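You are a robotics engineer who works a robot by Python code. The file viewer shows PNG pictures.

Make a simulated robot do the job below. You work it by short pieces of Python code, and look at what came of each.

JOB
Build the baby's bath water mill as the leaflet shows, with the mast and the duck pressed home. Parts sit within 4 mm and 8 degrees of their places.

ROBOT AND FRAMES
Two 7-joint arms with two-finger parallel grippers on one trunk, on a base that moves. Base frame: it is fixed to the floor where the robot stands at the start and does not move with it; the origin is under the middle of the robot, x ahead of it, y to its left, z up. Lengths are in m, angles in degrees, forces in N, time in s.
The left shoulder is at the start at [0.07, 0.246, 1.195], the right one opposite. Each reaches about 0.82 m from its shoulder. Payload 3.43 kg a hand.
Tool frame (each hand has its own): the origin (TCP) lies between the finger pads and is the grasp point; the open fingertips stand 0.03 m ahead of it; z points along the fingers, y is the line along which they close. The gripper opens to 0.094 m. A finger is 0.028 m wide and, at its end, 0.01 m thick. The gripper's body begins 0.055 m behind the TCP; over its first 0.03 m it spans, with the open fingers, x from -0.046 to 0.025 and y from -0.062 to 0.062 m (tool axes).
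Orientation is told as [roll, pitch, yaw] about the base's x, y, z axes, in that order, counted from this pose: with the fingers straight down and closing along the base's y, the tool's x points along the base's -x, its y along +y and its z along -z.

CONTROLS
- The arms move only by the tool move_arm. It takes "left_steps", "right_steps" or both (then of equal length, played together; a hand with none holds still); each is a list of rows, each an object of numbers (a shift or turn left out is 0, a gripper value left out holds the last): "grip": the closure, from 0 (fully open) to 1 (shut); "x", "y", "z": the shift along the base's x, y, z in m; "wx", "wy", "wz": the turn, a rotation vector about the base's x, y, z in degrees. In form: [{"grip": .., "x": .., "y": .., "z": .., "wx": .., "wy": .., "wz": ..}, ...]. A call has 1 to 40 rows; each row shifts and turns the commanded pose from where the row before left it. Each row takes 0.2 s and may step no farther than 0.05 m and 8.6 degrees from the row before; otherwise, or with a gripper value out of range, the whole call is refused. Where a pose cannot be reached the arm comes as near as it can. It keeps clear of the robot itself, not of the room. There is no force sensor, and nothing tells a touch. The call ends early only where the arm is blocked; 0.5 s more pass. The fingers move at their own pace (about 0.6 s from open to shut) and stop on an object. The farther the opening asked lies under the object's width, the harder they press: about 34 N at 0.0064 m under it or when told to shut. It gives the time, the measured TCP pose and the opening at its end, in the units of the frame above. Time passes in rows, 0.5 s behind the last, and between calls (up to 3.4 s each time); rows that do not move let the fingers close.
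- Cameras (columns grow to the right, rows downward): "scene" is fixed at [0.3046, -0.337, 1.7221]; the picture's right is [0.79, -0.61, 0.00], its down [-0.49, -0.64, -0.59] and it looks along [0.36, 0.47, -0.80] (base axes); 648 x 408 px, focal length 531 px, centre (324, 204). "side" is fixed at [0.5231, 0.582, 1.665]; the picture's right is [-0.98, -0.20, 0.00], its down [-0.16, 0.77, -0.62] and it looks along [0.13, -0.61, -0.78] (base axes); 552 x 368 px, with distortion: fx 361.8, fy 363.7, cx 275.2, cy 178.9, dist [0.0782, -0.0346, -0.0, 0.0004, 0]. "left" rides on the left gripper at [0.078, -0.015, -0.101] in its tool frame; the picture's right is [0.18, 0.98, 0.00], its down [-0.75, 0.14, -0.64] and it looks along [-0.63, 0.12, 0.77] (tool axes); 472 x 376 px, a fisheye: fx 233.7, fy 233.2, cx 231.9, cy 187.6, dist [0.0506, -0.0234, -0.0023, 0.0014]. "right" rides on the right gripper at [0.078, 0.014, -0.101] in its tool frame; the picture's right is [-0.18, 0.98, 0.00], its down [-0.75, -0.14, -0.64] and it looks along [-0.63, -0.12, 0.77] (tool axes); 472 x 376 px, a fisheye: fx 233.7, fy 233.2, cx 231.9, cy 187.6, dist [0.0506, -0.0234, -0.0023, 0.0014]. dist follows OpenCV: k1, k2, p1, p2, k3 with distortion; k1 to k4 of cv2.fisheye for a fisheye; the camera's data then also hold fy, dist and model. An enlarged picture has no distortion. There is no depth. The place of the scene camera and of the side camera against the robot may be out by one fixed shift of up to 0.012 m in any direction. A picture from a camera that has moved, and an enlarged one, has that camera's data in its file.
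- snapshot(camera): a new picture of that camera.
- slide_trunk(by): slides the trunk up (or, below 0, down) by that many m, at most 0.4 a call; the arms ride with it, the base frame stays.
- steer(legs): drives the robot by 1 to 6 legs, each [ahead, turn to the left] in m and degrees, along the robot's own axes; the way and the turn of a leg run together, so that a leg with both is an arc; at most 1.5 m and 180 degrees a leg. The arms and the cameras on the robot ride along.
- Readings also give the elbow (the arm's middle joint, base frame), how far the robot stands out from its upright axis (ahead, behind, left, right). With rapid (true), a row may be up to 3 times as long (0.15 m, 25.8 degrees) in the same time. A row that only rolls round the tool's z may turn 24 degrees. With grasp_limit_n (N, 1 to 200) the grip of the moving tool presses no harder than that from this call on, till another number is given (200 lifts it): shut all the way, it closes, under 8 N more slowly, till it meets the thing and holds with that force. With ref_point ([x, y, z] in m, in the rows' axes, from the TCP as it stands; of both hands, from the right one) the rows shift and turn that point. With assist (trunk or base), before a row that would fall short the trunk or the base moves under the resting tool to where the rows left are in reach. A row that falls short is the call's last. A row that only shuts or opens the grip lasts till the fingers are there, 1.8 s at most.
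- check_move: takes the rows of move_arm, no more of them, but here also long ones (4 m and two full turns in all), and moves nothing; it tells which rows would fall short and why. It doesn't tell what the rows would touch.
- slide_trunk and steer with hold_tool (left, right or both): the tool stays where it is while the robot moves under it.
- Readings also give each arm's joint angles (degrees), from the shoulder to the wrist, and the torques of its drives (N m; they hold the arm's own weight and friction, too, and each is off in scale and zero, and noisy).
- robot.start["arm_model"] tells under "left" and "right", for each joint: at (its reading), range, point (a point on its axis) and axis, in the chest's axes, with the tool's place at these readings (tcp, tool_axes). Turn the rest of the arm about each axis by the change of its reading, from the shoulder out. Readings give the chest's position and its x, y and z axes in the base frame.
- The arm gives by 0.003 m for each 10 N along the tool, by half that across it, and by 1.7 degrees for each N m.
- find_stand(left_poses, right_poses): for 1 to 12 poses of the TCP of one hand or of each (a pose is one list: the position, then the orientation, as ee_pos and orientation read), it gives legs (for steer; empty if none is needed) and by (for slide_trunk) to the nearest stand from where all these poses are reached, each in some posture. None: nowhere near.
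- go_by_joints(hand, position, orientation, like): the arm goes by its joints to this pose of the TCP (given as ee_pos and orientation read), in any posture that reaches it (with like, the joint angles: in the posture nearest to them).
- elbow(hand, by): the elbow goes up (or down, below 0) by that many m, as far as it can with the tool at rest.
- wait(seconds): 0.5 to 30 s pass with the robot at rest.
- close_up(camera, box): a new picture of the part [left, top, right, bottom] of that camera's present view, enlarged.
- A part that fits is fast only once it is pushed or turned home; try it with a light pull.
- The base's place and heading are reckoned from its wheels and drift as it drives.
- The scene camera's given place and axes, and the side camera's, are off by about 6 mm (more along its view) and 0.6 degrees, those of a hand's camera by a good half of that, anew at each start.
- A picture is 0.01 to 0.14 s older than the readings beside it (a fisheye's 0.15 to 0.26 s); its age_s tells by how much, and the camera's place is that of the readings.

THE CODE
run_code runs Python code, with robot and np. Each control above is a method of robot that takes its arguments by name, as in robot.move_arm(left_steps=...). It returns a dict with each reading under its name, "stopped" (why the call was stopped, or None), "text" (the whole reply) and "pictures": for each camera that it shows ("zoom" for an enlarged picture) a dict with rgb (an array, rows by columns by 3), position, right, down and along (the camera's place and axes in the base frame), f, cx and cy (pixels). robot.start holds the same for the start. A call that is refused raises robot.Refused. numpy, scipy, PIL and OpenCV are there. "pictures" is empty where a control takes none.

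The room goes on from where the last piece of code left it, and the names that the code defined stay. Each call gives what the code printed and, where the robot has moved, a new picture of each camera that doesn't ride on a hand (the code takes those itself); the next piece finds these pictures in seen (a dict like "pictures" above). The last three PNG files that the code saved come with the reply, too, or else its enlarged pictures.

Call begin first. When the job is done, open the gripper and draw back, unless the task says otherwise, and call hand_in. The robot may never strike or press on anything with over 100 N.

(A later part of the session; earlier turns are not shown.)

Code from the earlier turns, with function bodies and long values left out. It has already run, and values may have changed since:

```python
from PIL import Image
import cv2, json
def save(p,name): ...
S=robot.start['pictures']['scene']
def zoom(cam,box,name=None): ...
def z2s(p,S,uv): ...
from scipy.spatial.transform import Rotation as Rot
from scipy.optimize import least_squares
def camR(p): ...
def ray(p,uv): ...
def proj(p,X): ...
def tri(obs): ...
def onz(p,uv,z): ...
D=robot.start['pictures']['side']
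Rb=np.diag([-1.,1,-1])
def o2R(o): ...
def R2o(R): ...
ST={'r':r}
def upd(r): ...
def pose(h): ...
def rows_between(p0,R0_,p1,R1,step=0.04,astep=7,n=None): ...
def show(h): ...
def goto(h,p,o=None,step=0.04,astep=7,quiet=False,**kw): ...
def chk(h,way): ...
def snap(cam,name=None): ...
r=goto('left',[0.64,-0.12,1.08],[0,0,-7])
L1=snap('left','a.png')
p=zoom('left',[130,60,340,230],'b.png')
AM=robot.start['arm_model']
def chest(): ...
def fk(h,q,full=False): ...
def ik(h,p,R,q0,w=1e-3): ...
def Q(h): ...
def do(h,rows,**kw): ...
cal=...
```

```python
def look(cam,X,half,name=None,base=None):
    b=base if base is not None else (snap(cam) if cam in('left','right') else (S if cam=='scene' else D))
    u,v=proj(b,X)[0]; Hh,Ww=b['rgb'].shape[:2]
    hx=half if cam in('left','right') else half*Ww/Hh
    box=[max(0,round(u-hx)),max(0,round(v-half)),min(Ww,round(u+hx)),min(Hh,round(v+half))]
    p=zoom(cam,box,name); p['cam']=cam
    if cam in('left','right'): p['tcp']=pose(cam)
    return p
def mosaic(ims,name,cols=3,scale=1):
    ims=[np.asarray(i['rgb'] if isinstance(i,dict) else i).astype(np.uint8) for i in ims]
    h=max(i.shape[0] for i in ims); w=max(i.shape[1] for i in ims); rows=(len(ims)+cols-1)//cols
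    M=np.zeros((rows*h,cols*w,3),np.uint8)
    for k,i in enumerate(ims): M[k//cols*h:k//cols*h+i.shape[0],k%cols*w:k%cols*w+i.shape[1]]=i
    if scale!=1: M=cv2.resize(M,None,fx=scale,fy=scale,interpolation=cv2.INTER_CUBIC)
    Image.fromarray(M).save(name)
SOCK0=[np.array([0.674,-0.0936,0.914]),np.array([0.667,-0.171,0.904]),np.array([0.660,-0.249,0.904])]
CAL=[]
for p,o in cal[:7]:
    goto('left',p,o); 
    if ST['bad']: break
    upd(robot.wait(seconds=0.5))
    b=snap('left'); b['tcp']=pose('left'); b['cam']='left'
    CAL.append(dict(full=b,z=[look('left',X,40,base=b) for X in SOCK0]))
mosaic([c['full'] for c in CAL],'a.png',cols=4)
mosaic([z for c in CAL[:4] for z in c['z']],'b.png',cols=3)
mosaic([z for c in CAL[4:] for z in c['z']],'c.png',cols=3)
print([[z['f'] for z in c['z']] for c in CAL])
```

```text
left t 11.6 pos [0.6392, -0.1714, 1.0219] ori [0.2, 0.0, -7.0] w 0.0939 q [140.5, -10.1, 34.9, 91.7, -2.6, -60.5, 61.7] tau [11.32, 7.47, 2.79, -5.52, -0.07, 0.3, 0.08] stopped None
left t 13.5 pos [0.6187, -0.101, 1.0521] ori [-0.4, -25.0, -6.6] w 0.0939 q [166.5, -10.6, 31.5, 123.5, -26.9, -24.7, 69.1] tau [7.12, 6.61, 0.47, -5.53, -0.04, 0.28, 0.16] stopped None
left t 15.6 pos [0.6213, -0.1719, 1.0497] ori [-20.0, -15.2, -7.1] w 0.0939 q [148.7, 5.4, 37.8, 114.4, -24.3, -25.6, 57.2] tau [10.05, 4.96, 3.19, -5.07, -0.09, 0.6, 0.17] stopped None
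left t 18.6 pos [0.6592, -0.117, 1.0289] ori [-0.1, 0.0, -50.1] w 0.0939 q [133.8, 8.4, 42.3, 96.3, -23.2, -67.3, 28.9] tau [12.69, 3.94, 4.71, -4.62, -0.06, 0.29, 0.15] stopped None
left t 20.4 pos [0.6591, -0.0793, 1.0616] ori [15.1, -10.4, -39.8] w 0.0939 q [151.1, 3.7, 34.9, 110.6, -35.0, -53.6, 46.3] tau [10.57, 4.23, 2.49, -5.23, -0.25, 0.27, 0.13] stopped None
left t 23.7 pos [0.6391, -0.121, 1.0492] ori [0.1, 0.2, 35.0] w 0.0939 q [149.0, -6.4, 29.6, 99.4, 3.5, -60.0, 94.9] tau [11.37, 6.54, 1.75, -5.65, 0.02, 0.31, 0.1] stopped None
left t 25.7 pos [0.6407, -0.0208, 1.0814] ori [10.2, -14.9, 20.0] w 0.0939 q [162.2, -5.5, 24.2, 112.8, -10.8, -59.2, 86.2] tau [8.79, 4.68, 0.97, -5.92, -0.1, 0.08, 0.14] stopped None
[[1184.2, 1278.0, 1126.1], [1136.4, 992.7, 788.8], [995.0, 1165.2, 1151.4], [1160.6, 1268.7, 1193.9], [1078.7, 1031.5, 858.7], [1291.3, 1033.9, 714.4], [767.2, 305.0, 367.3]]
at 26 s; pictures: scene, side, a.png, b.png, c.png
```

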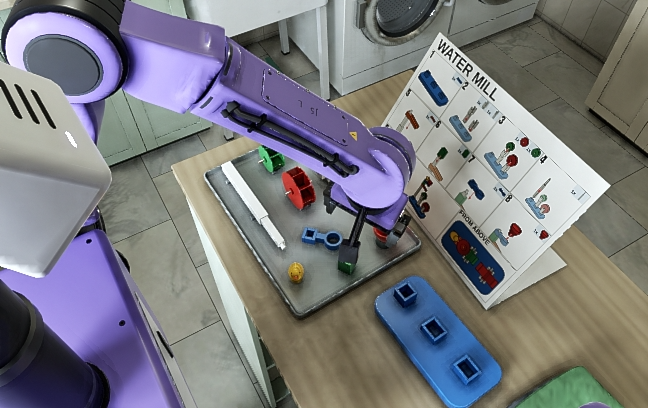

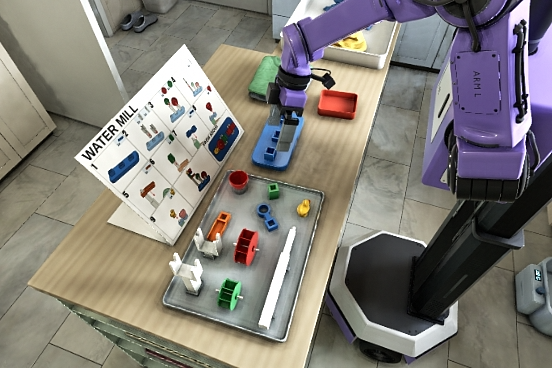

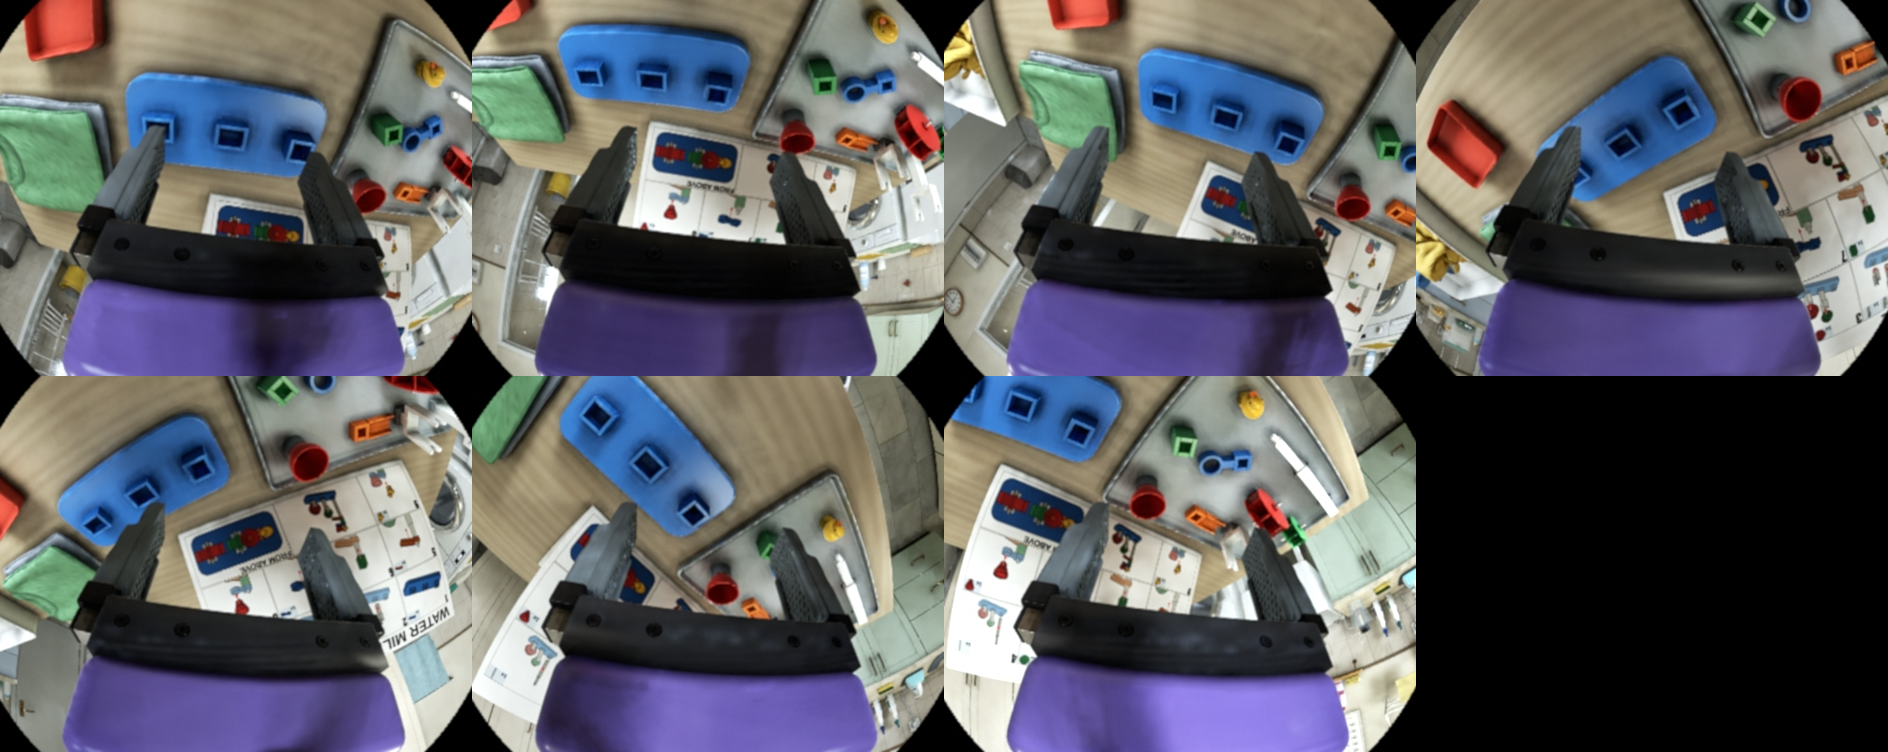

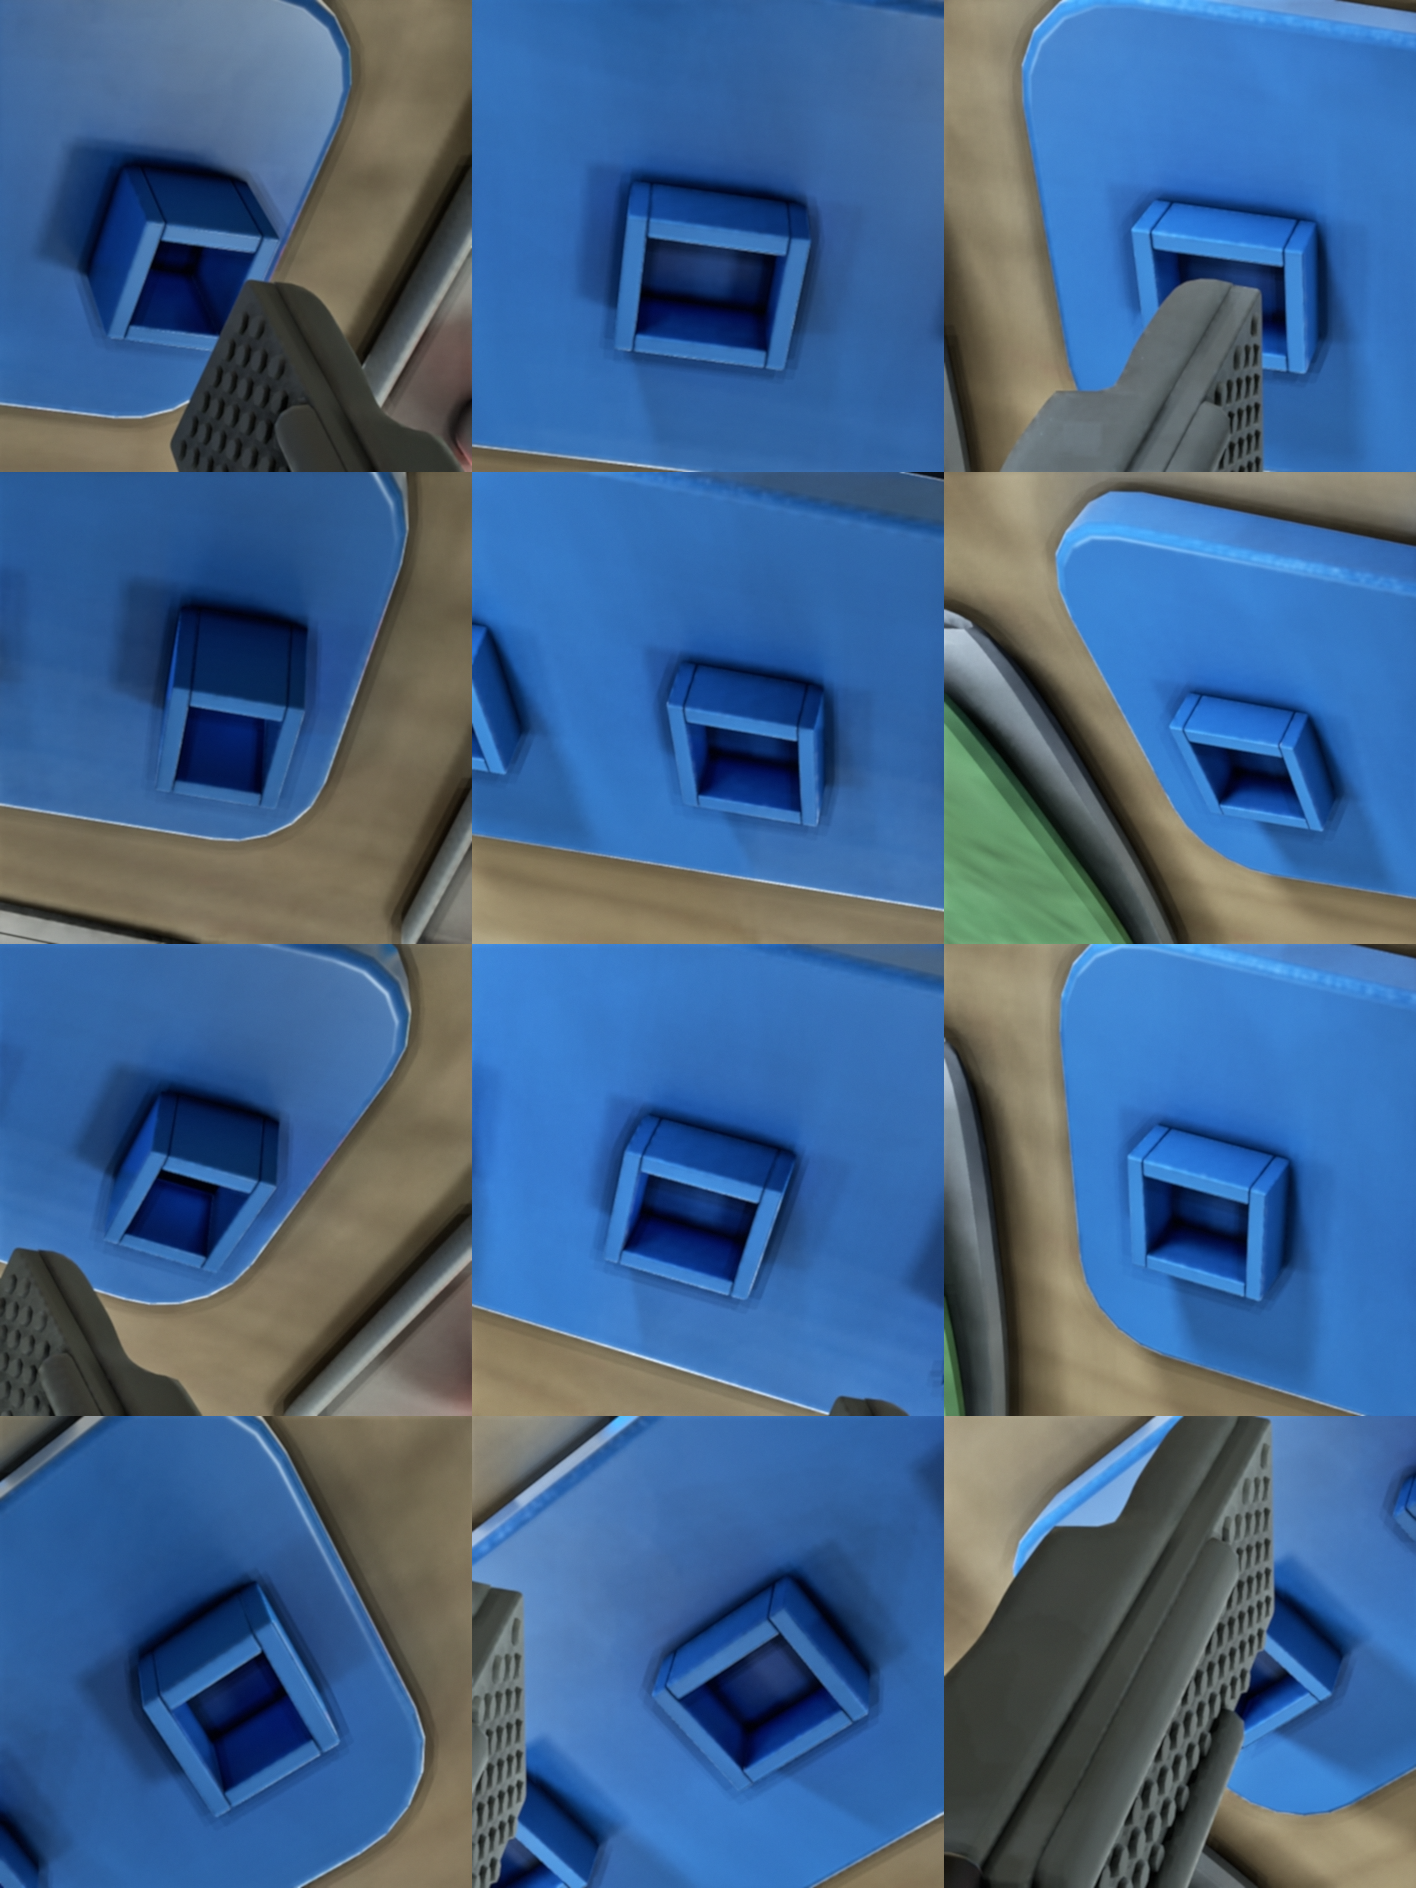

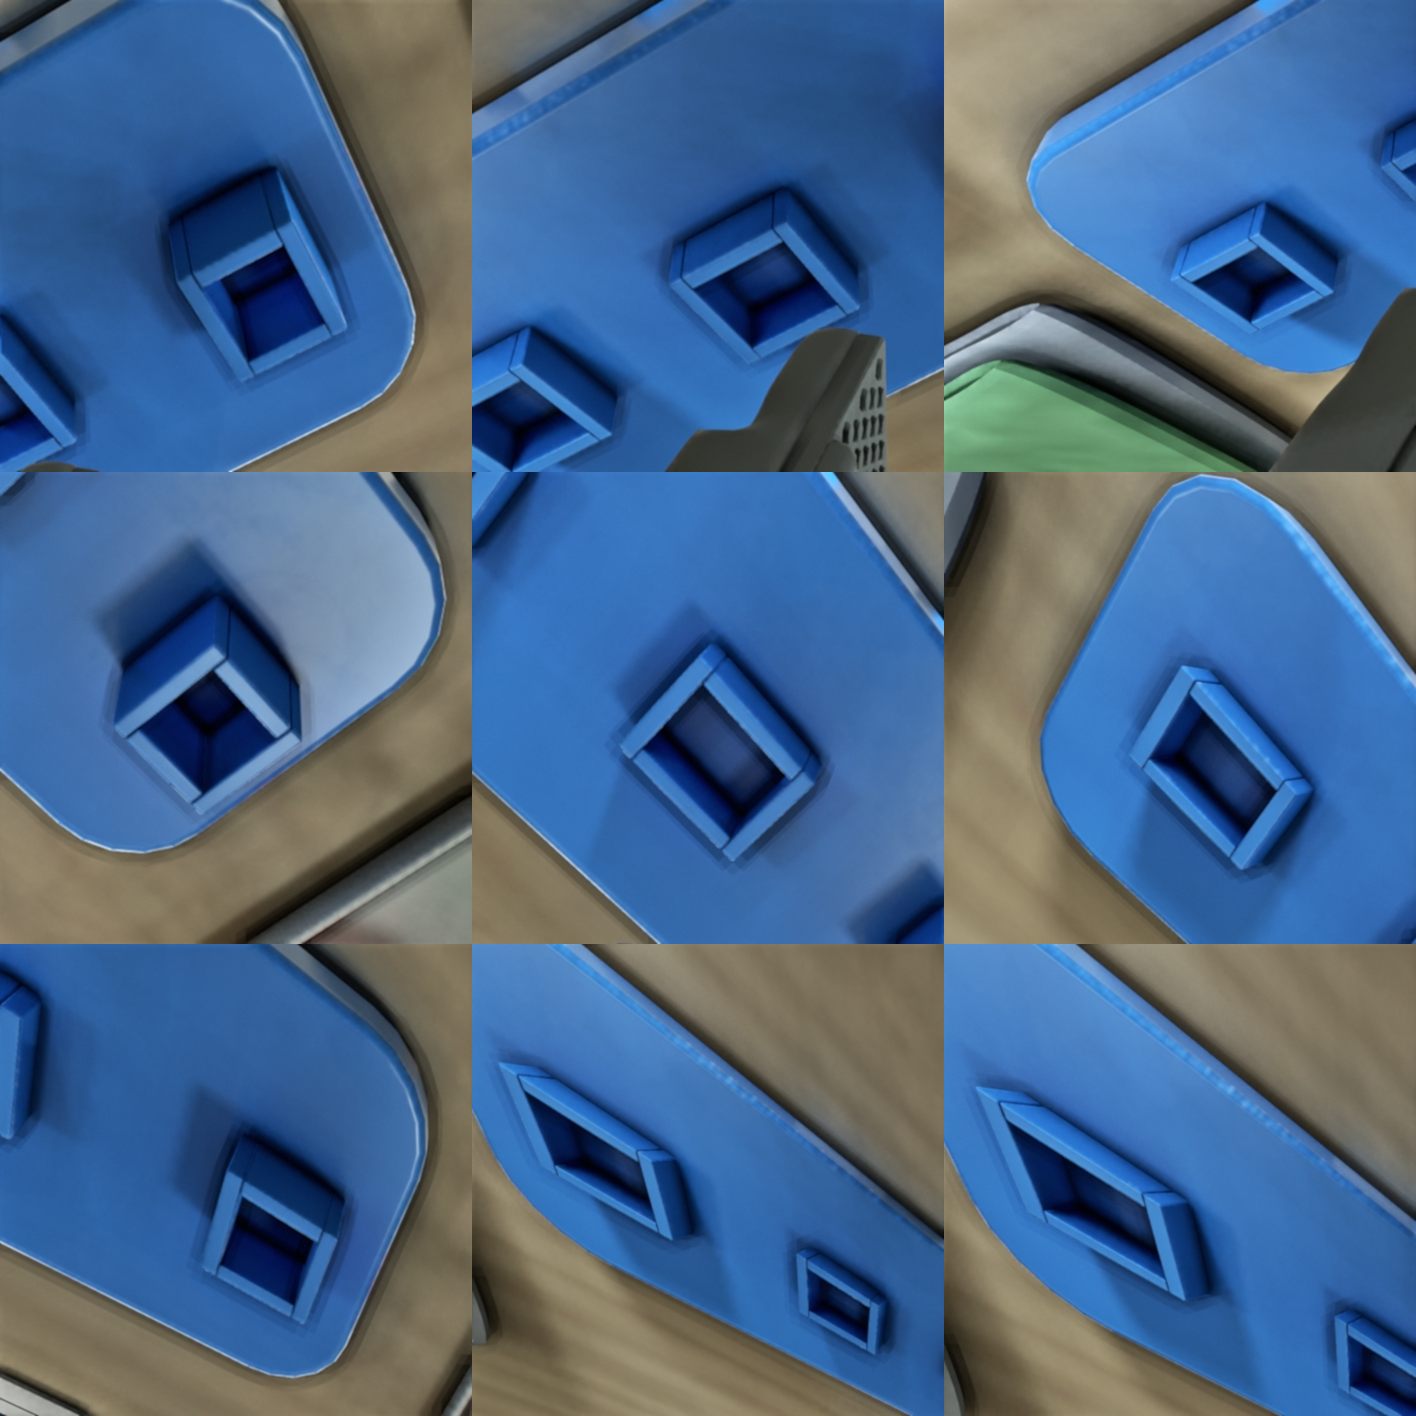

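```python
N=None
picks={ (0,0):[(161,240),(257,253),N,(131,325)],(0,1):[(647,237),(776,255),(767,351),(636,335)],(0,2):[(1153,248),(1285,267),(1286,354),N],
(1,0):[(188,705),(283,721),(262,794),(173,780)],(1,1):[(686,723),(797,740),(801,811),(698,793)],(1,2):[(1189,742),(1282,758),(1304,816),(1222,803)],
(2,0):[(161,1169),(246,1191),(205,1256),(130,1236)],(2,1):[(641,1173),(759,1202),(735,1280),(623,1251)],(2,2):[(1144,1176),(1249,1203),(1246,1283),(1147,1253)],
(3,0):[(170,1709),(260,1649),(315,1740),(224,1791)],(3,1):[(676,1700),(779,1630),(839,1708),(742,1769)],
(4,0):[(199,287),(283,245),(326,323),(246,365)],(4,1):[(692,290),(782,240),(833,298),(750,345)],(4,2):[(1190,284),(1256,245),(1307,283),(1251,317)],
(5,0):[(214,669),(276,738),(201,793),(141,730)],(5,1):[(704,684),(795,780),(729,838),(645,748)],(5,2):[(1190,694),(1278,790),(1240,845),(1152,757)],
(6,0):[(243,1197),(316,1241),(296,1304),(221,1263)]}
def Rz(a): return Rot.from_euler('z',a,degrees=True).as_matrix()
def adj(p,he,e=None):
    q=dict(p); R=camR(p); U,_,Vt=np.linalg.svd(R); R=U@Vt
    pos=np.array(p['position'])+R@he[:3]/1000; R=R@Rot.from_rotvec(he[3:6],degrees=True).as_matrix()
    if e is not None:
        c=p['tcp'][0]; dR=Rot.from_rotvec(e[3:6],degrees=True).as_matrix()
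        pos=c+dR@(pos-c)+e[:3]/1000; R=dR@R
    q['position']=pos; q['right'],q['down'],q['along']=R.T; return q
def rect(c,yaw,sx,sy):
    return np.array(c)+np.array([[-sx,-sy,0],[-sx,sy,0],[sx,sy,0],[sx,-sy,0]])/2@Rz(yaw).T
def sockets(b):
    # b: x,y,z(mid top) mm, yaw, d0,d2, dz0, s0, sx, sy
    c=b[:3]/1000; R=Rz(b[3])
    return [rect(c+R@[0,b[4]/1000,b[6]/1000],b[3],b[7]/1000,b[7]/1000),rect(c,b[3],b[8]/1000,b[9]/1000),rect(c+R@[0,-b[5]/1000,0],b[3],b[8]/1000,b[9]/1000)]
def res(x):
    he=x[:6]; so=sockets(x[6:16]); E=x[16:].reshape(-1,6); out=[]
    for (v,s),pp in picks.items():
        uv=proj(adj(CAL[v]['z'][s],he,E[v]),so[s])
        for k in range(4):
            if pp[k] is not None: out+=list((uv[k]-np.array(pp[k])%472)/1.5)
    return np.r_[out,he[:3]/4,he[3:]/0.4,(E[:,:3]/0.4).ravel(),(E[:,3:]/0.08).ravel()]
x0=np.r_[np.zeros(6),667,-171,904,-5,78,78,10,20,20,26,np.zeros(42)]
s=least_squares(res,x0); xs=s.x
print(xs[:6],xs[6:16]); print(xs[16:].reshape(-1,6)); print(np.sqrt(np.mean(s.fun[:-48]**2))*1.5)
print(np.sqrt(np.diag(np.linalg.inv(s.jac.T@s.jac)))[:16])
```

```text
[-2.7559 -3.3093 -1.302   0.1055 -0.124   0.1855] [ 675.0552 -174.1169  896.307    -5.1039   76.8651   79.6197   10.3494   20.197    20.4351   26.2192]
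[[-0.7153 -0.4139 -0.0565 -0.0503  0.0788 -0.0523]
 [-0.0356 -0.5364 -0.0739 -0.0228  0.0044 -0.0771]
 [ 0.6389  0.5614  0.0998  0.0971 -0.0653  0.0255]
 [ 0.0567 -0.2771 -0.2035 -0.0171  0.0055  0.0016]
 [ 0.0015  0.5621 -0.1709  0.0052 -0.0133  0.0756]
 [-0.1648  0.1816  0.1735  0.0216  0.0146  0.0387]
 [ 0.2185 -0.0777  0.2314 -0.0186 -0.0351  0.0008]]
1.84890598101272
[0.7877 0.9646 0.7087 0.1837 0.164  0.1197 0.4459 0.4686 1.33   0.155  0.3238 0.3624 0.2934 0.1234 0.1448 0.1555]
at 26 s; pictures: none, as the robot has not moved
```

```python
from scipy.ndimage import map_coordinates, gaussian_filter
def chans(p):
    if '_g' not in p: p['_g']=[gaussian_filter(np.asarray(p['rgb'],float)[...,c],0.8) for c in range(3)]
    return p['_g']
def edge_pts(p,pc,A,B,rng=6,pol=0,n=9,thr=3,t0=0.15,t1=0.85):
    # p: picture, pc: camera to project by; pol +1: brighter on the right hand side of A->B (image), -1 darker, 0 any colour change
    g=chans(p); a,b=proj(pc,[A,B]); d=b-a; Ln=np.linalg.norm(d)
    if Ln<4: return []
    d/=Ln; nr=np.array([-d[1],d[0]]); out=[]; s=np.arange(-rng,rng+.01,0.25); Hh,Ww=g[0].shape
    for t in np.linspace(t0,t1,n):
        c=a+(b-a)*t
        if not(rng<c[0]<Ww-rng and rng<c[1]<Hh-rng): continue
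        pr=np.zeros((3,len(s)))
        for k in(-2,-1,0,1,2):
            P=c+d*k+s[:,None]*nr
            pr+=np.array([map_coordinates(gg,[P[:,1],P[:,0]],order=1) for gg in g])/5
        gr=np.gradient(pr,0.25,axis=1)
        sc=np.linalg.norm(gr,axis=0)/np.sqrt(3) if pol==0 else pol*gr.mean(0)
        sc=gaussian_filter(sc,1.5); i=np.argmax(sc)
        if sc[i]>thr and 0<i<len(s)-1: out.append(c+s[i]*nr)
    return out
def line_res(pc,A,B,pts):
    a,b=proj(pc,[A,B]); d=(b-a)/np.linalg.norm(b-a); return (np.array(pts)-a)@np.array([-d[1],d[0]])
def draw(p,pc,segs,pts=None,sc=2,col=(255,255,0)):
    im=cv2.resize(np.asarray(p['rgb']).astype(np.uint8),None,fx=sc,fy=sc,interpolation=cv2.INTER_CUBIC)
    for A,B in segs:
        a,b=(proj(pc,[A,B])+.5)*sc-.5
        if np.abs(np.r_[a,b]).max()<1e4: cv2.line(im,tuple(np.int32(a*16)),tuple(np.int32(b*16)),col,1,cv2.LINE_AA,4)
    for q in (pts if pts is not None else []): cv2.circle(im,tuple(np.int32(((np.array(q)+.5)*sc-.5)*16)),24,(255,0,255),-1,cv2.LINE_AA,4)
    return im
def loop(P): return [(P[i],P[(i+1)%len(P)]) for i in range(len(P))]
for it in range(2):
    so=sockets(xs[6:16]); E=xs[16:].reshape(-1,6); OB=[]
    for (v,s_),pp in picks.items():
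        p=CAL[v]['z'][s_]; pc=adj(p,xs[:6],E[v])
        for k in range(4):
            if pp[k] is None or pp[(k+1)%4] is None: continue
            pts=edge_pts(p,pc,so[s_][k],so[s_][(k+1)%4],rng=5,pol=-1)
            if len(pts)>3: OB.append((v,s_,k,pts))
    def res2(x):
        so=sockets(x[6:16]); E=x[16:].reshape(-1,6); out=[]; C={}
        for v,s_,k,pts in OB:
            if (v,s_) not in C: C[v,s_]=adj(CAL[v]['z'][s_],x[:6],E[v])
            out+=list(line_res(C[v,s_],so[s_][k],so[s_][(k+1)%4],pts)/1.5)
        return np.r_[out,x[:3]/4,x[3:6]/0.4,(E[:,:3]/0.4).ravel(),(E[:,3:]/0.08).ravel()]
    s=least_squares(res2,xs); xs=s.x
print(xs[:6],xs[6:16]); print(xs[16:].reshape(-1,6)); print(np.sqrt(np.mean(s.fun[:-48]**2))*1.5)
print(np.sqrt(np.diag(np.linalg.inv(s.jac.T@s.jac)))[:16])
HE={'left':xs[:6].copy()}; BASE=xs[6:16].copy()
TR=[]
for p,o in [([0.64,0.08,1.03],[0,0,-7]),([0.70,0.18,1.10],[0,0,-7]),([0.72,0.28,1.10],[0,0,-7])]:
    goto('left',p,o); upd(robot.wait(seconds=0.5))
    b=snap('left'); b['tcp']=pose('left'); b['cam']='left'; TR.append(b)
mosaic(TR,'a.png',cols=3,scale=1.3)
```

```text
[-2.0265 -4.1849 -1.6968 -0.0844 -0.2893  0.1895] [ 675.353  -174.2356  896.065    -5.1997   77.0479   79.9787    9.8738   20.4855   20.7956   26.8183]
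[[-0.8343 -0.7313  0.361  -0.0472  0.0587 -0.0333]
 [ 0.0344 -0.5525 -0.2666 -0.0528 -0.0001 -0.0325]
 [ 0.774   0.6453 -0.2029  0.0865 -0.0805  0.0228]
 [-0.0358 -0.1623  0.0205 -0.0191  0.0119 -0.0062]
 [ 0.0079  0.4684 -0.2397  0.0484  0.0056  0.023 ]
 [-0.1777  0.3138 -0.0348  0.0154  0.0178  0.0229]
 [ 0.2314  0.0185  0.3625 -0.0168 -0.0396  0.0177]]
0.42335829912783646
[0.633  0.7865 0.6461 0.1331 0.1353 0.1063 0.4325 0.4419 1.235  0.1386 0.2982 0.3275 0.1552 0.0897 0.1008 0.1189]
left t 27.7 pos [0.6381, 0.0804, 1.028] ori [-0.1, 0.0, -7.0] w 0.0939 q [155.5, 26.0, 14.3, 119.0, -25.7, -56.4, 47.9] tau [9.55, -2.93, 3.92, -4.83, 0.1, 0.14, 0.16] stopped None
left t 29.6 pos [0.7014, 0.181, 1.1012] ori [-0.1, 0.0, -6.9] w 0.0939 q [159.5, 35.5, 9.0, 101.8, -18.5, -77.4, 37.4] tau [9.67, -6.48, 4.86, -4.57, -0.1, 0.3, 0.2] stopped None
left t 31.3 pos [0.7189, 0.2785, 1.0987] ori [-0.1, 0.0, -6.9] w 0.0939 q [159.8, 43.3, 2.7, 92.2, -20.5, -82.9, 27.7] tau [9.96, -9.66, 5.35, -4.95, -0.12, 0.3, 0.14] stopped None
at 32 s; pictures: scene, side, a.png
```

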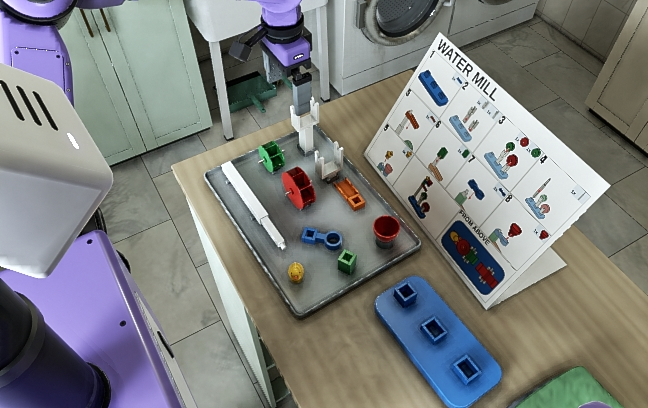

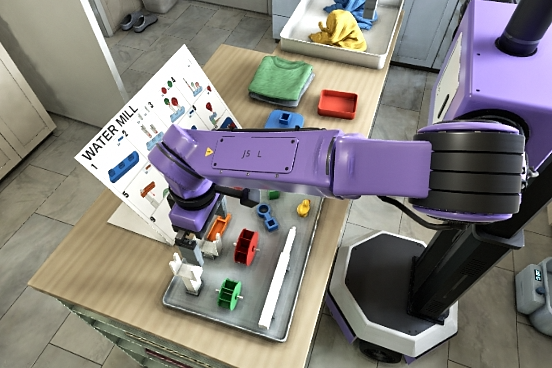

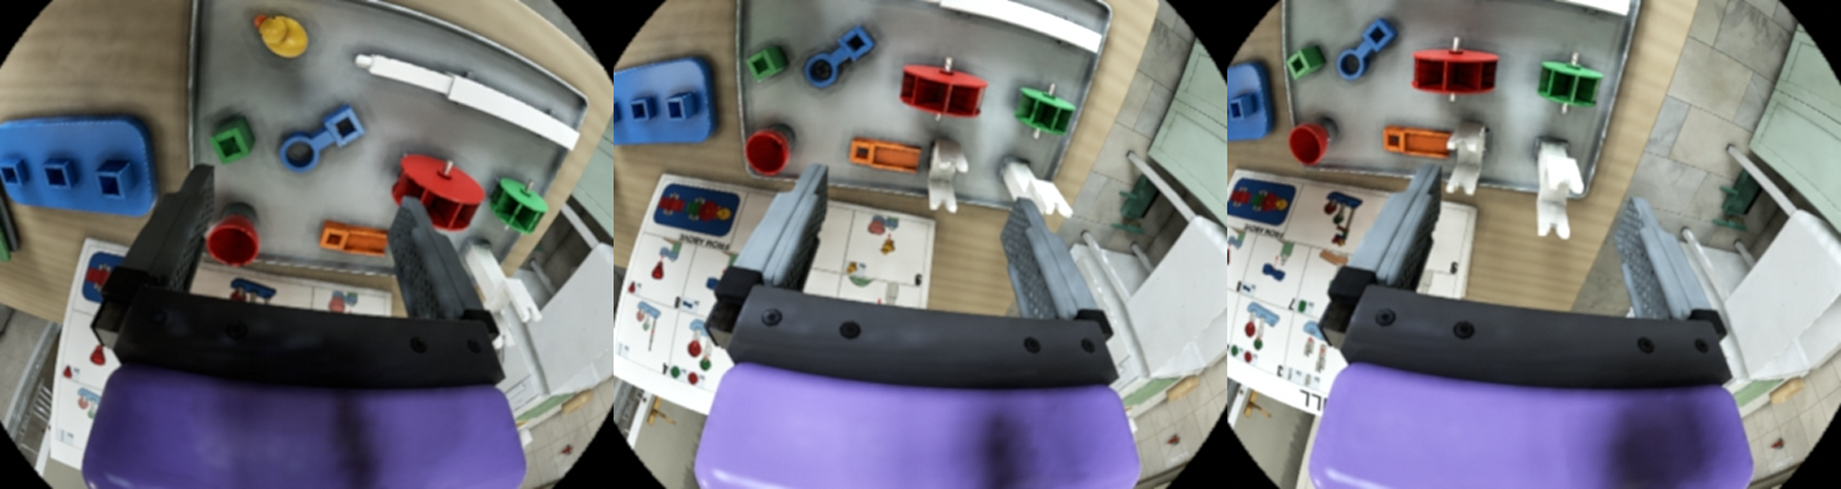

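```python
FT=np.array([0.765,0.29,0.935]); FS=np.array([0.757,0.20,0.91])
FV=[]
def view(p,o,targets,h='left'):
    goto(h,p,o); assert not ST['bad']
    upd(robot.wait(seconds=0.5)); b=snap(h)
    return [look(h,X,half,base=b) for X,half in targets]
way=[([0.71,0.26,1.07],[0,-10,-7]),([0.74,0.19,1.08],[0,0,35]),([0.74,0.30,1.08],[0,0,-55])]
print(chk('left',way))
for p,o in way: FV.append(view(p,o,[(FT,55),(FS,42)]))
mosaic([v[0] for v in FV],'a.png',scale=1.25); mosaic([v[1] for v in FV],'b.png',scale=1.25)
```

```text
every row is in reach
left t 32.8 pos [0.7099, 0.2617, 1.0704] ori [-0.2, -10.2, -7.3] w 0.0939 q [167.1, 47.7, -2.1, 105.0, -35.5, -65.3, 29.1] tau [8.89, -8.99, 5.81, -4.05, -0.08, 0.34, 0.17] stopped None
left t 35.3 pos [0.7408, 0.1897, 1.0791] ori [0.5, 0.1, 35.2] w 0.0939 q [150.9, 25.9, 4.2, 92.0, -8.7, -72.4, 67.8] tau [11.18, -4.94, 3.86, -6.05, 0.08, 0.23, 0.14] stopped None
left t 38.9 pos [0.7398, 0.2997, 1.0805] ori [-0.2, 0.0, -55.3] w 0.0939 q [149.5, 54.5, 17.5, 84.7, -29.9, -92.0, -15.1] tau [11.36, -9.61, 6.23, -3.53, -0.08, 0.26, 0.05] stopped None
at 39 s; pictures: scene, side, a.png, b.png
```

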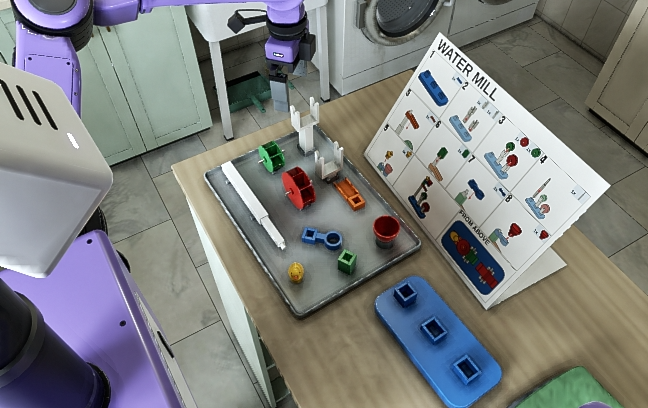

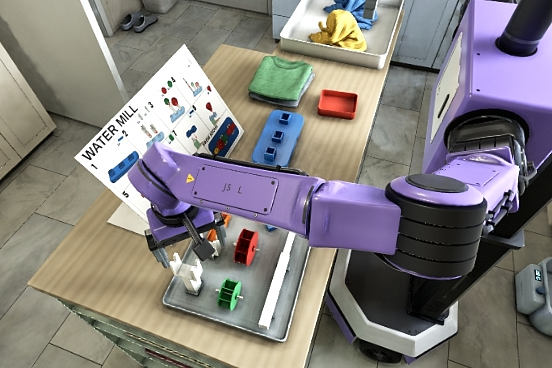

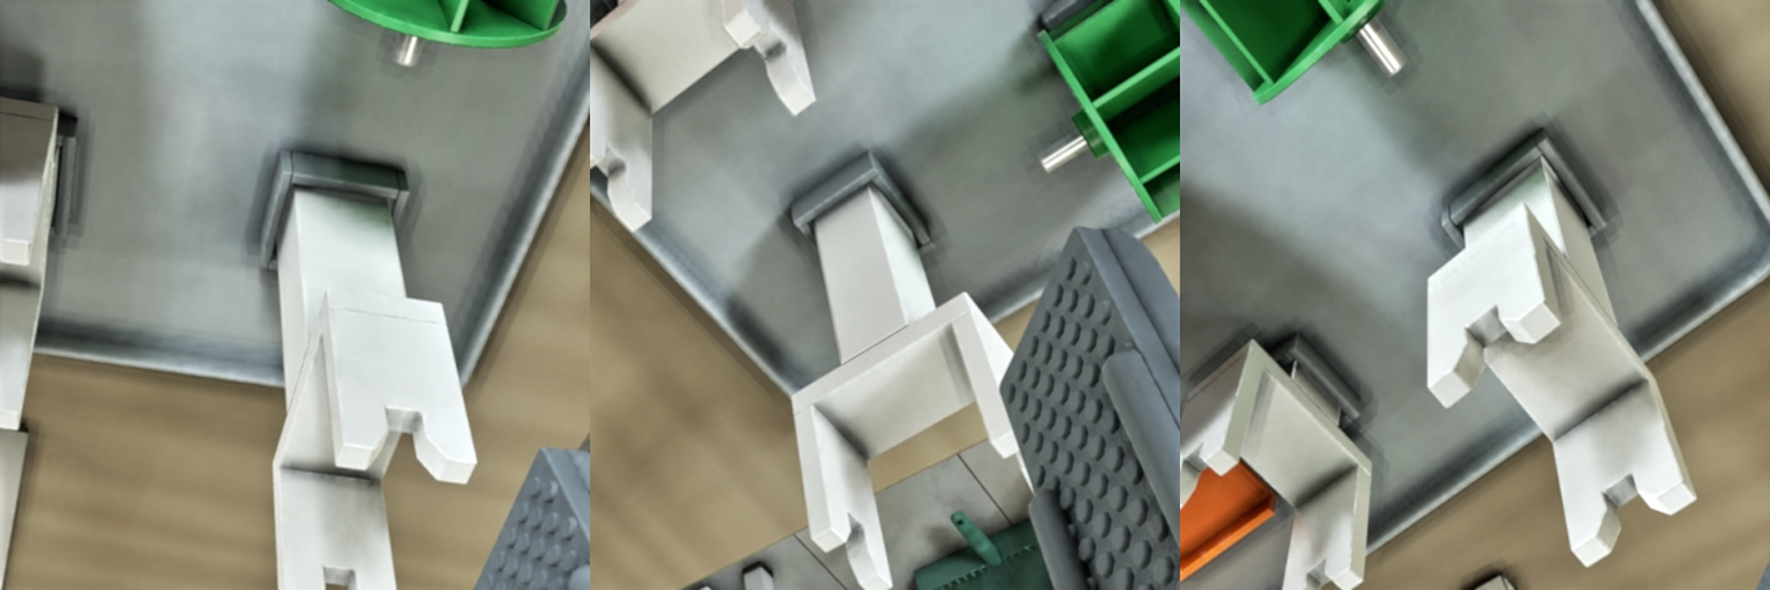

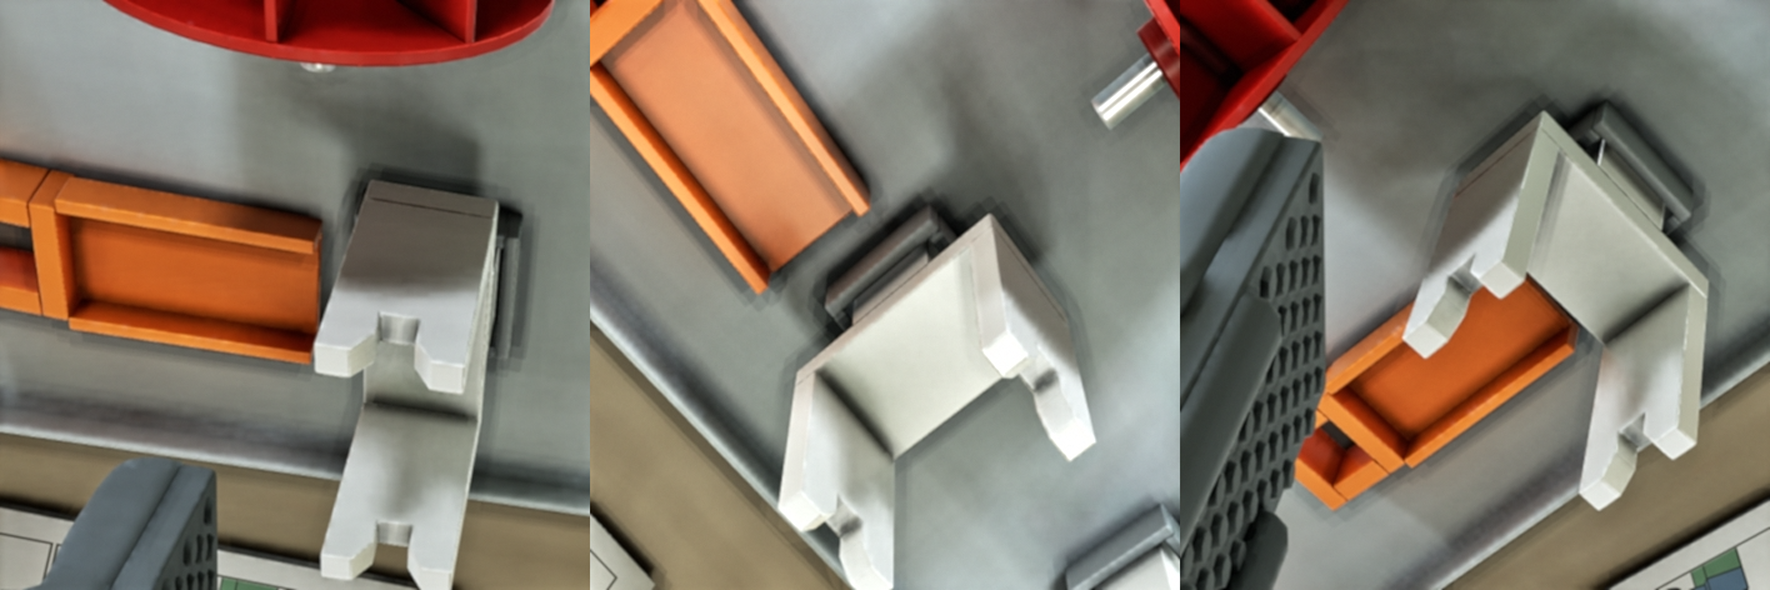

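```python
def C(p): return adj(p,HE[p['cam']])
def mpx(uv,sc,tile=472):
    uv=(np.array(uv,float)+.5)/sc-.5; return uv%tile
def forkpt(f,sx,sy,top): return np.array([f[0],f[1],f[6] if top else f[5]])/1000+Rz(f[2])@[sx*f[3]/2000,sy*f[4]/2000,0]
pt={0:[(0,-1,-1,0,(328,288)),(0,-1,1,0,(442,302)),(0,-1,-1,1,(341,446)),(0,-1,1,1,(476,463)),(1,-1,-1,0,(965,291)),(1,1,-1,0,(792,398)),(1,1,-1,1,(812,538)),
 (2,-1,1,0,(1527,203)),(2,-1,-1,0,(1428,279)),(2,-1,-1,1,(1428,388)),(2,-1,1,1,(1544,302)),(2,1,1,1,(1696,499)),(2,1,-1,1,(1588,566))],
1:[(0,-1,-1,0,(371,181)),(0,-1,1,0,(498,201)),(0,-1,-1,1,(317,345)),(0,-1,1,1,(466,366)),(0,1,-1,1,(321,575)),(1,-1,-1,0,(990,213)),(1,1,-1,0,(798,373)),(1,-1,-1,1,(1007,332)),(1,-1,1,1,(1096,440)),(1,1,-1,1,(779,505)),
 (2,-1,1,0,(1543,110)),(2,1,1,0,(1707,283)),(2,-1,1,1,(1504,260)),(2,-1,-1,1,(1404,339)),(2,1,1,1,(1696,443)),(2,1,-1,1,(1599,510))]}
FK={}
for k,x0 in [(0,[765,290,-5,50,26,940,990]),(1,[757,200,-5,50,26,890,950])]:
    f=lambda x:np.concatenate([proj(C(FV[v][k]),forkpt(x,sx,sy,t))[0]-mpx(uv,1.25) for v,sx,sy,t,uv in pt[k]])
    s=least_squares(f,x0); FK[k]=s.x; print(s.x,np.round(s.fun,1))
def T(obs,sc=1.25): return tri([(C(p),mpx(uv,sc)) for p,uv in obs])
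print('stem corner',T([(FV[0][0],(295,185)),(FV[1][0],(870,187))]))
print('stem corner2',T([(FV[0][0],(392,201)),(FV[2][0],(1543,162))]))
print('rest bottom',T([(FV[0][0],(282,149)),(FV[1][0],(868,150))]))
print('notch near',T([(FV[0][0],(403,409)),(FV[2][0],(1482,316))]),T([(FV[0][1],(399,315)),(FV[2][1],(1461,267))]))
print('inner tip',T([(FV[0][1],(314,371)),(FV[1][1],(981,349)),(FV[2][1],(1424,359))]))
```

```text
[770.6414 304.0504  -6.0078  50.8037  25.9622 943.3212 995.5283] [-3.6 -3.6 -3.  -0.2 -0.4 -3.8 -2.  -2.  -0.3  5.5  1.8  0.4  2.3  3.8  0.2 -1.   0.9  0.1  1.1  0.4  3.3 -0.9  1.   1.  -2.6  2.1]
[762.595  213.797   -5.902   51.4357  25.9981 880.3486 942.2265] [-2.3 -3.3 -2.3 -2.2 -3.4 -6.1 -3.4 -4.2 -2.1 -5.8 -1.2  6.1 -0.4  2.4 -1.   4.1 -2.8  7.7 -0.2  5.2  2.6  0.1  1.1 -1.3 -0.5 -1.3 -1.  -0.9 -0.4  1.2 -1.9
  0.6]
stem corner (array([0.7599, 0.2929, 0.8703]), array([0.0007, 0.0007]))
stem corner2 (array([0.7608, 0.3188, 0.8761]), array([0.0005, 0.0005]))
rest bottom (array([0.7557, 0.289 , 0.8586]), array([0.0011, 0.0011]))
notch near (array([0.7445, 0.3069, 0.9843]), array([0., 0.])) (array([0.7365, 0.2169, 0.9318]), array([0.0001, 0.0001]))
inner tip (array([0.741 , 0.2026, 0.9424]), array([0.001 , 0.0011, 0.0001]))
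at 39 s; pictures: none, as the robot has not moved
```

```python
rng=np.random.default_rng(0)
def iks(h,p,o,n=25):
    R=o2R(o) if np.ndim(o)==1 else o; lo,hi=np.array(AM[h]['range']).T; out=[]
    for i in range(n):
        q,e=ik(h,np.array(p),R,rng.uniform(lo,hi))
        if e<0.5:
            out.append((np.min(np.minimum(q-lo,hi-q)),q,fk(h,q,True)[2][3]))
    out.sort(key=lambda a:-a[0]); return out
for m,q,e in iks('right',[0.52,-0.24,0.96],[0,-45,-5],30)[:14]: print(round(m),np.round(q),e)
zoom('scene',[200,0,340,110],'a.png')
```

```text
at 39 s; pictures: a.png
```

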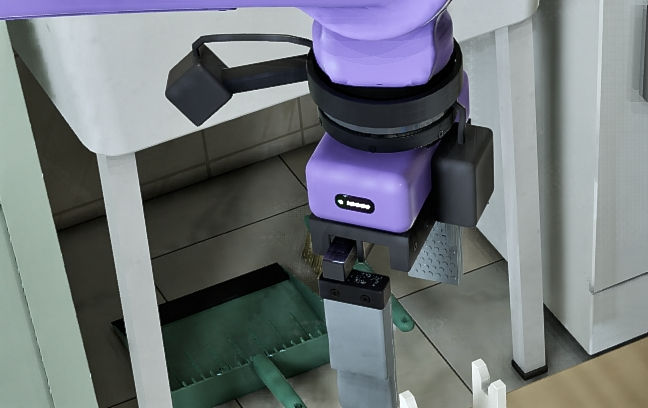

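```python
print(Q('right'))
for m,q,e in iks('right',[0.555,-0.23,0.93],[0,-30,-5],30)[:14]: print(round(m),np.round(q),e)
print(chk('right',[([0.54,-0.25,1.1],[0,-30,-5]),([0.555,-0.23,0.93],[0,-30,-5])]))
```

```text
[ 169.5   69.5   43.9  128.1   82.2  125.6 -172.6]
9 [  94.   38.   66.  135.   19.   93. -104.] [ 0.4367 -0.5393  1.2011]
9 [111.  30.  53. 135.  30.  79. -89.] [ 0.4478 -0.507   1.2712]
9 [120.  22.  45. 135.  36.  69. -79.] [ 0.4482 -0.4734  1.3164]
9 [ 130.   13.   39.  135. -107.  -57.  144.] [ 0.4407 -0.4266  1.3599]
9 [  65.   43.   91.  135. -108. -111.  125.] [ 0.4019 -0.5524  1.0977]
9 [140.  -1.  34. 135.  46.  43. -51.] [ 0.4203 -0.3588  1.3984]
9 [141.  -3.  33. 135.  47.  41. -49.] [ 0.4163 -0.3482  1.4024]
9 [145.  -9.  32. 135.  46.  34. -40.] [ 0.4022 -0.3145  1.412 ]
9 [  43.   39.  110.  135. -112. -123.  118.] [ 0.3639 -0.5359  1.0252]
9 [148. -14.  31. 135.  45.  29. -32.] [ 0.3904 -0.2892  1.4159]
3 [152. -20.  30. 135.  40.  24. -20.] [ 0.3751 -0.2596  1.4171]
3 [  5.  15. 140. 135. -55. 134. 169.] [ 0.2534 -0.4135  0.9124]
3 [152. -20.  30. 135.  40.  24. -20.] [ 0.3751 -0.2596  1.4171]
3 [152. -20.  30. 135.  40.  24. -20.] [ 0.3751 -0.2596  1.4171]
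every row is in reach
at 39 s; pictures: scene, side
```

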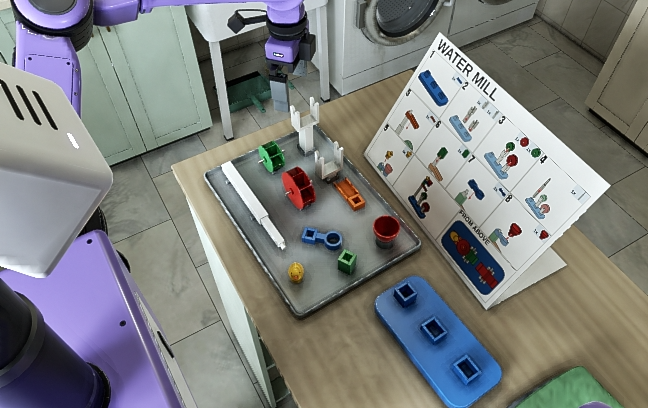

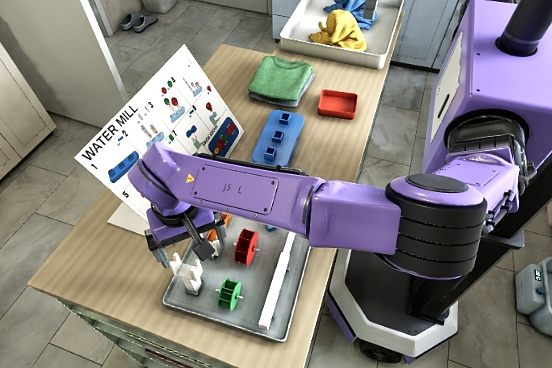

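```python
SC=[r_.mean(0) for r_ in sockets(BASE)]; print(SC)
calr=[([0.60,-0.25,1.10],[0,-10,-5]),([0.62,-0.19,1.05],[0,-25,-7]),([0.64,-0.19,1.05],[20,-15,-7]),([0.66,-0.22,1.04],[0,0,40]),([0.65,-0.15,1.05],[0,0,-40]),([0.63,-0.17,1.04],[-10,0,-5])]
print(chk('right',calr))
```

```text
[array([ 0.6823, -0.0975,  0.9059]), array([ 0.6754, -0.1742,  0.8961]), array([ 0.6681, -0.2539,  0.8961])]
right hand would fall short: row 4, 5 (row 4: joint 7 at its end (1 is at the shoulder); short by 0.01 m and 15.0 degrees; another posture of the arm reaches the last pose; with assist the robot looks for a place from which the rows are in reach)
at 39 s; pictures: scene, side
```

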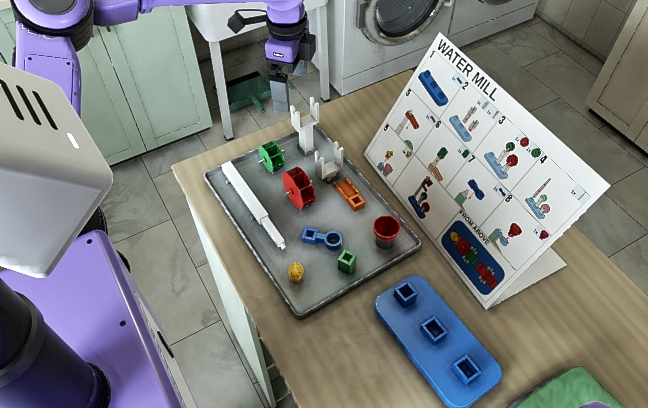

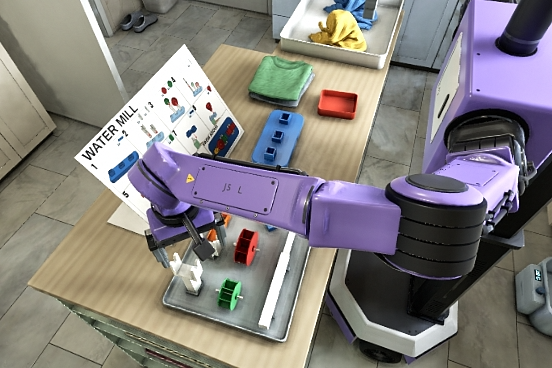

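```python
calr=[([0.60,-0.25,1.10],[0,-10,-5]),([0.62,-0.19,1.05],[0,-25,-7]),([0.64,-0.19,1.05],[20,-15,-7]),([0.66,-0.20,1.04],[0,-5,15]),([0.65,-0.15,1.05],[0,0,-50]),([0.63,-0.17,1.04],[-10,0,-5])]
t=chk('right',calr); print(t); assert t.startswith('every')
CR=[view(p,o,[(X,40) for X in SC],'right') for p,o in calr]
so=sockets(BASE)
mosaic([draw(z,z,loop(so[i]),sc=1) for c in CR for i,z in enumerate(c)],'a.png',cols=6,scale=0.67)
```

```text
every row is in reach
right t 41.2 pos [0.6006, -0.2499, 1.1016] ori [0.1, -10.0, -5.3] w 0.094 q [132.0, 35.7, 62.8, 116.2, 85.7, 86.4, -135.9] tau [12.08, -0.18, 8.16, -4.17, -0.21, -0.06, -0.04] stopped None
right t 42.9 pos [0.6209, -0.1911, 1.049] ori [0.3, -25.0, -7.2] w 0.094 q [127.2, 23.1, 61.3, 118.6, 67.8, 74.9, -107.9] tau [11.66, 1.77, 7.42, -4.13, -0.45, -0.12, -0.04] stopped None
right t 44.8 pos [0.6386, -0.189, 1.0501] ori [19.9, -15.1, -6.9] w 0.094 q [116.4, 36.5, 67.4, 114.6, 81.3, 61.7, -123.6] tau [12.61, 0.12, 8.63, -2.33, -0.18, -0.35, 0.0] stopped None
right t 46.9 pos [0.6598, -0.1995, 1.0424] ori [0.0, -5.0, 14.9] w 0.094 q [119.2, 21.4, 62.8, 97.3, 89.0, 81.9, -158.9] tau [14.28, 0.62, 8.23, -3.89, -0.14, -0.04, 0.0] stopped None
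right t 50.0 pos [0.6499, -0.1509, 1.0491] ori [-0.1, 0.0, -49.9] w 0.094 q [117.8, 12.3, 65.5, 89.9, 92.5, 88.1, -95.2] tau [14.27, 1.86, 8.43, -3.56, 0.09, -0.02, 0.0] stopped None
right t 52.5 pos [0.6307, -0.1689, 1.0401] ori [-9.7, 0.1, -5.4] w 0.094 q [121.3, 9.4, 61.3, 92.8, 90.5, 93.2, -139.3] tau [14.08, 2.9, 7.42, -3.92, -0.1, 0.11, -0.08] stopped None
at 53 s; pictures: scene, side, a.png
```

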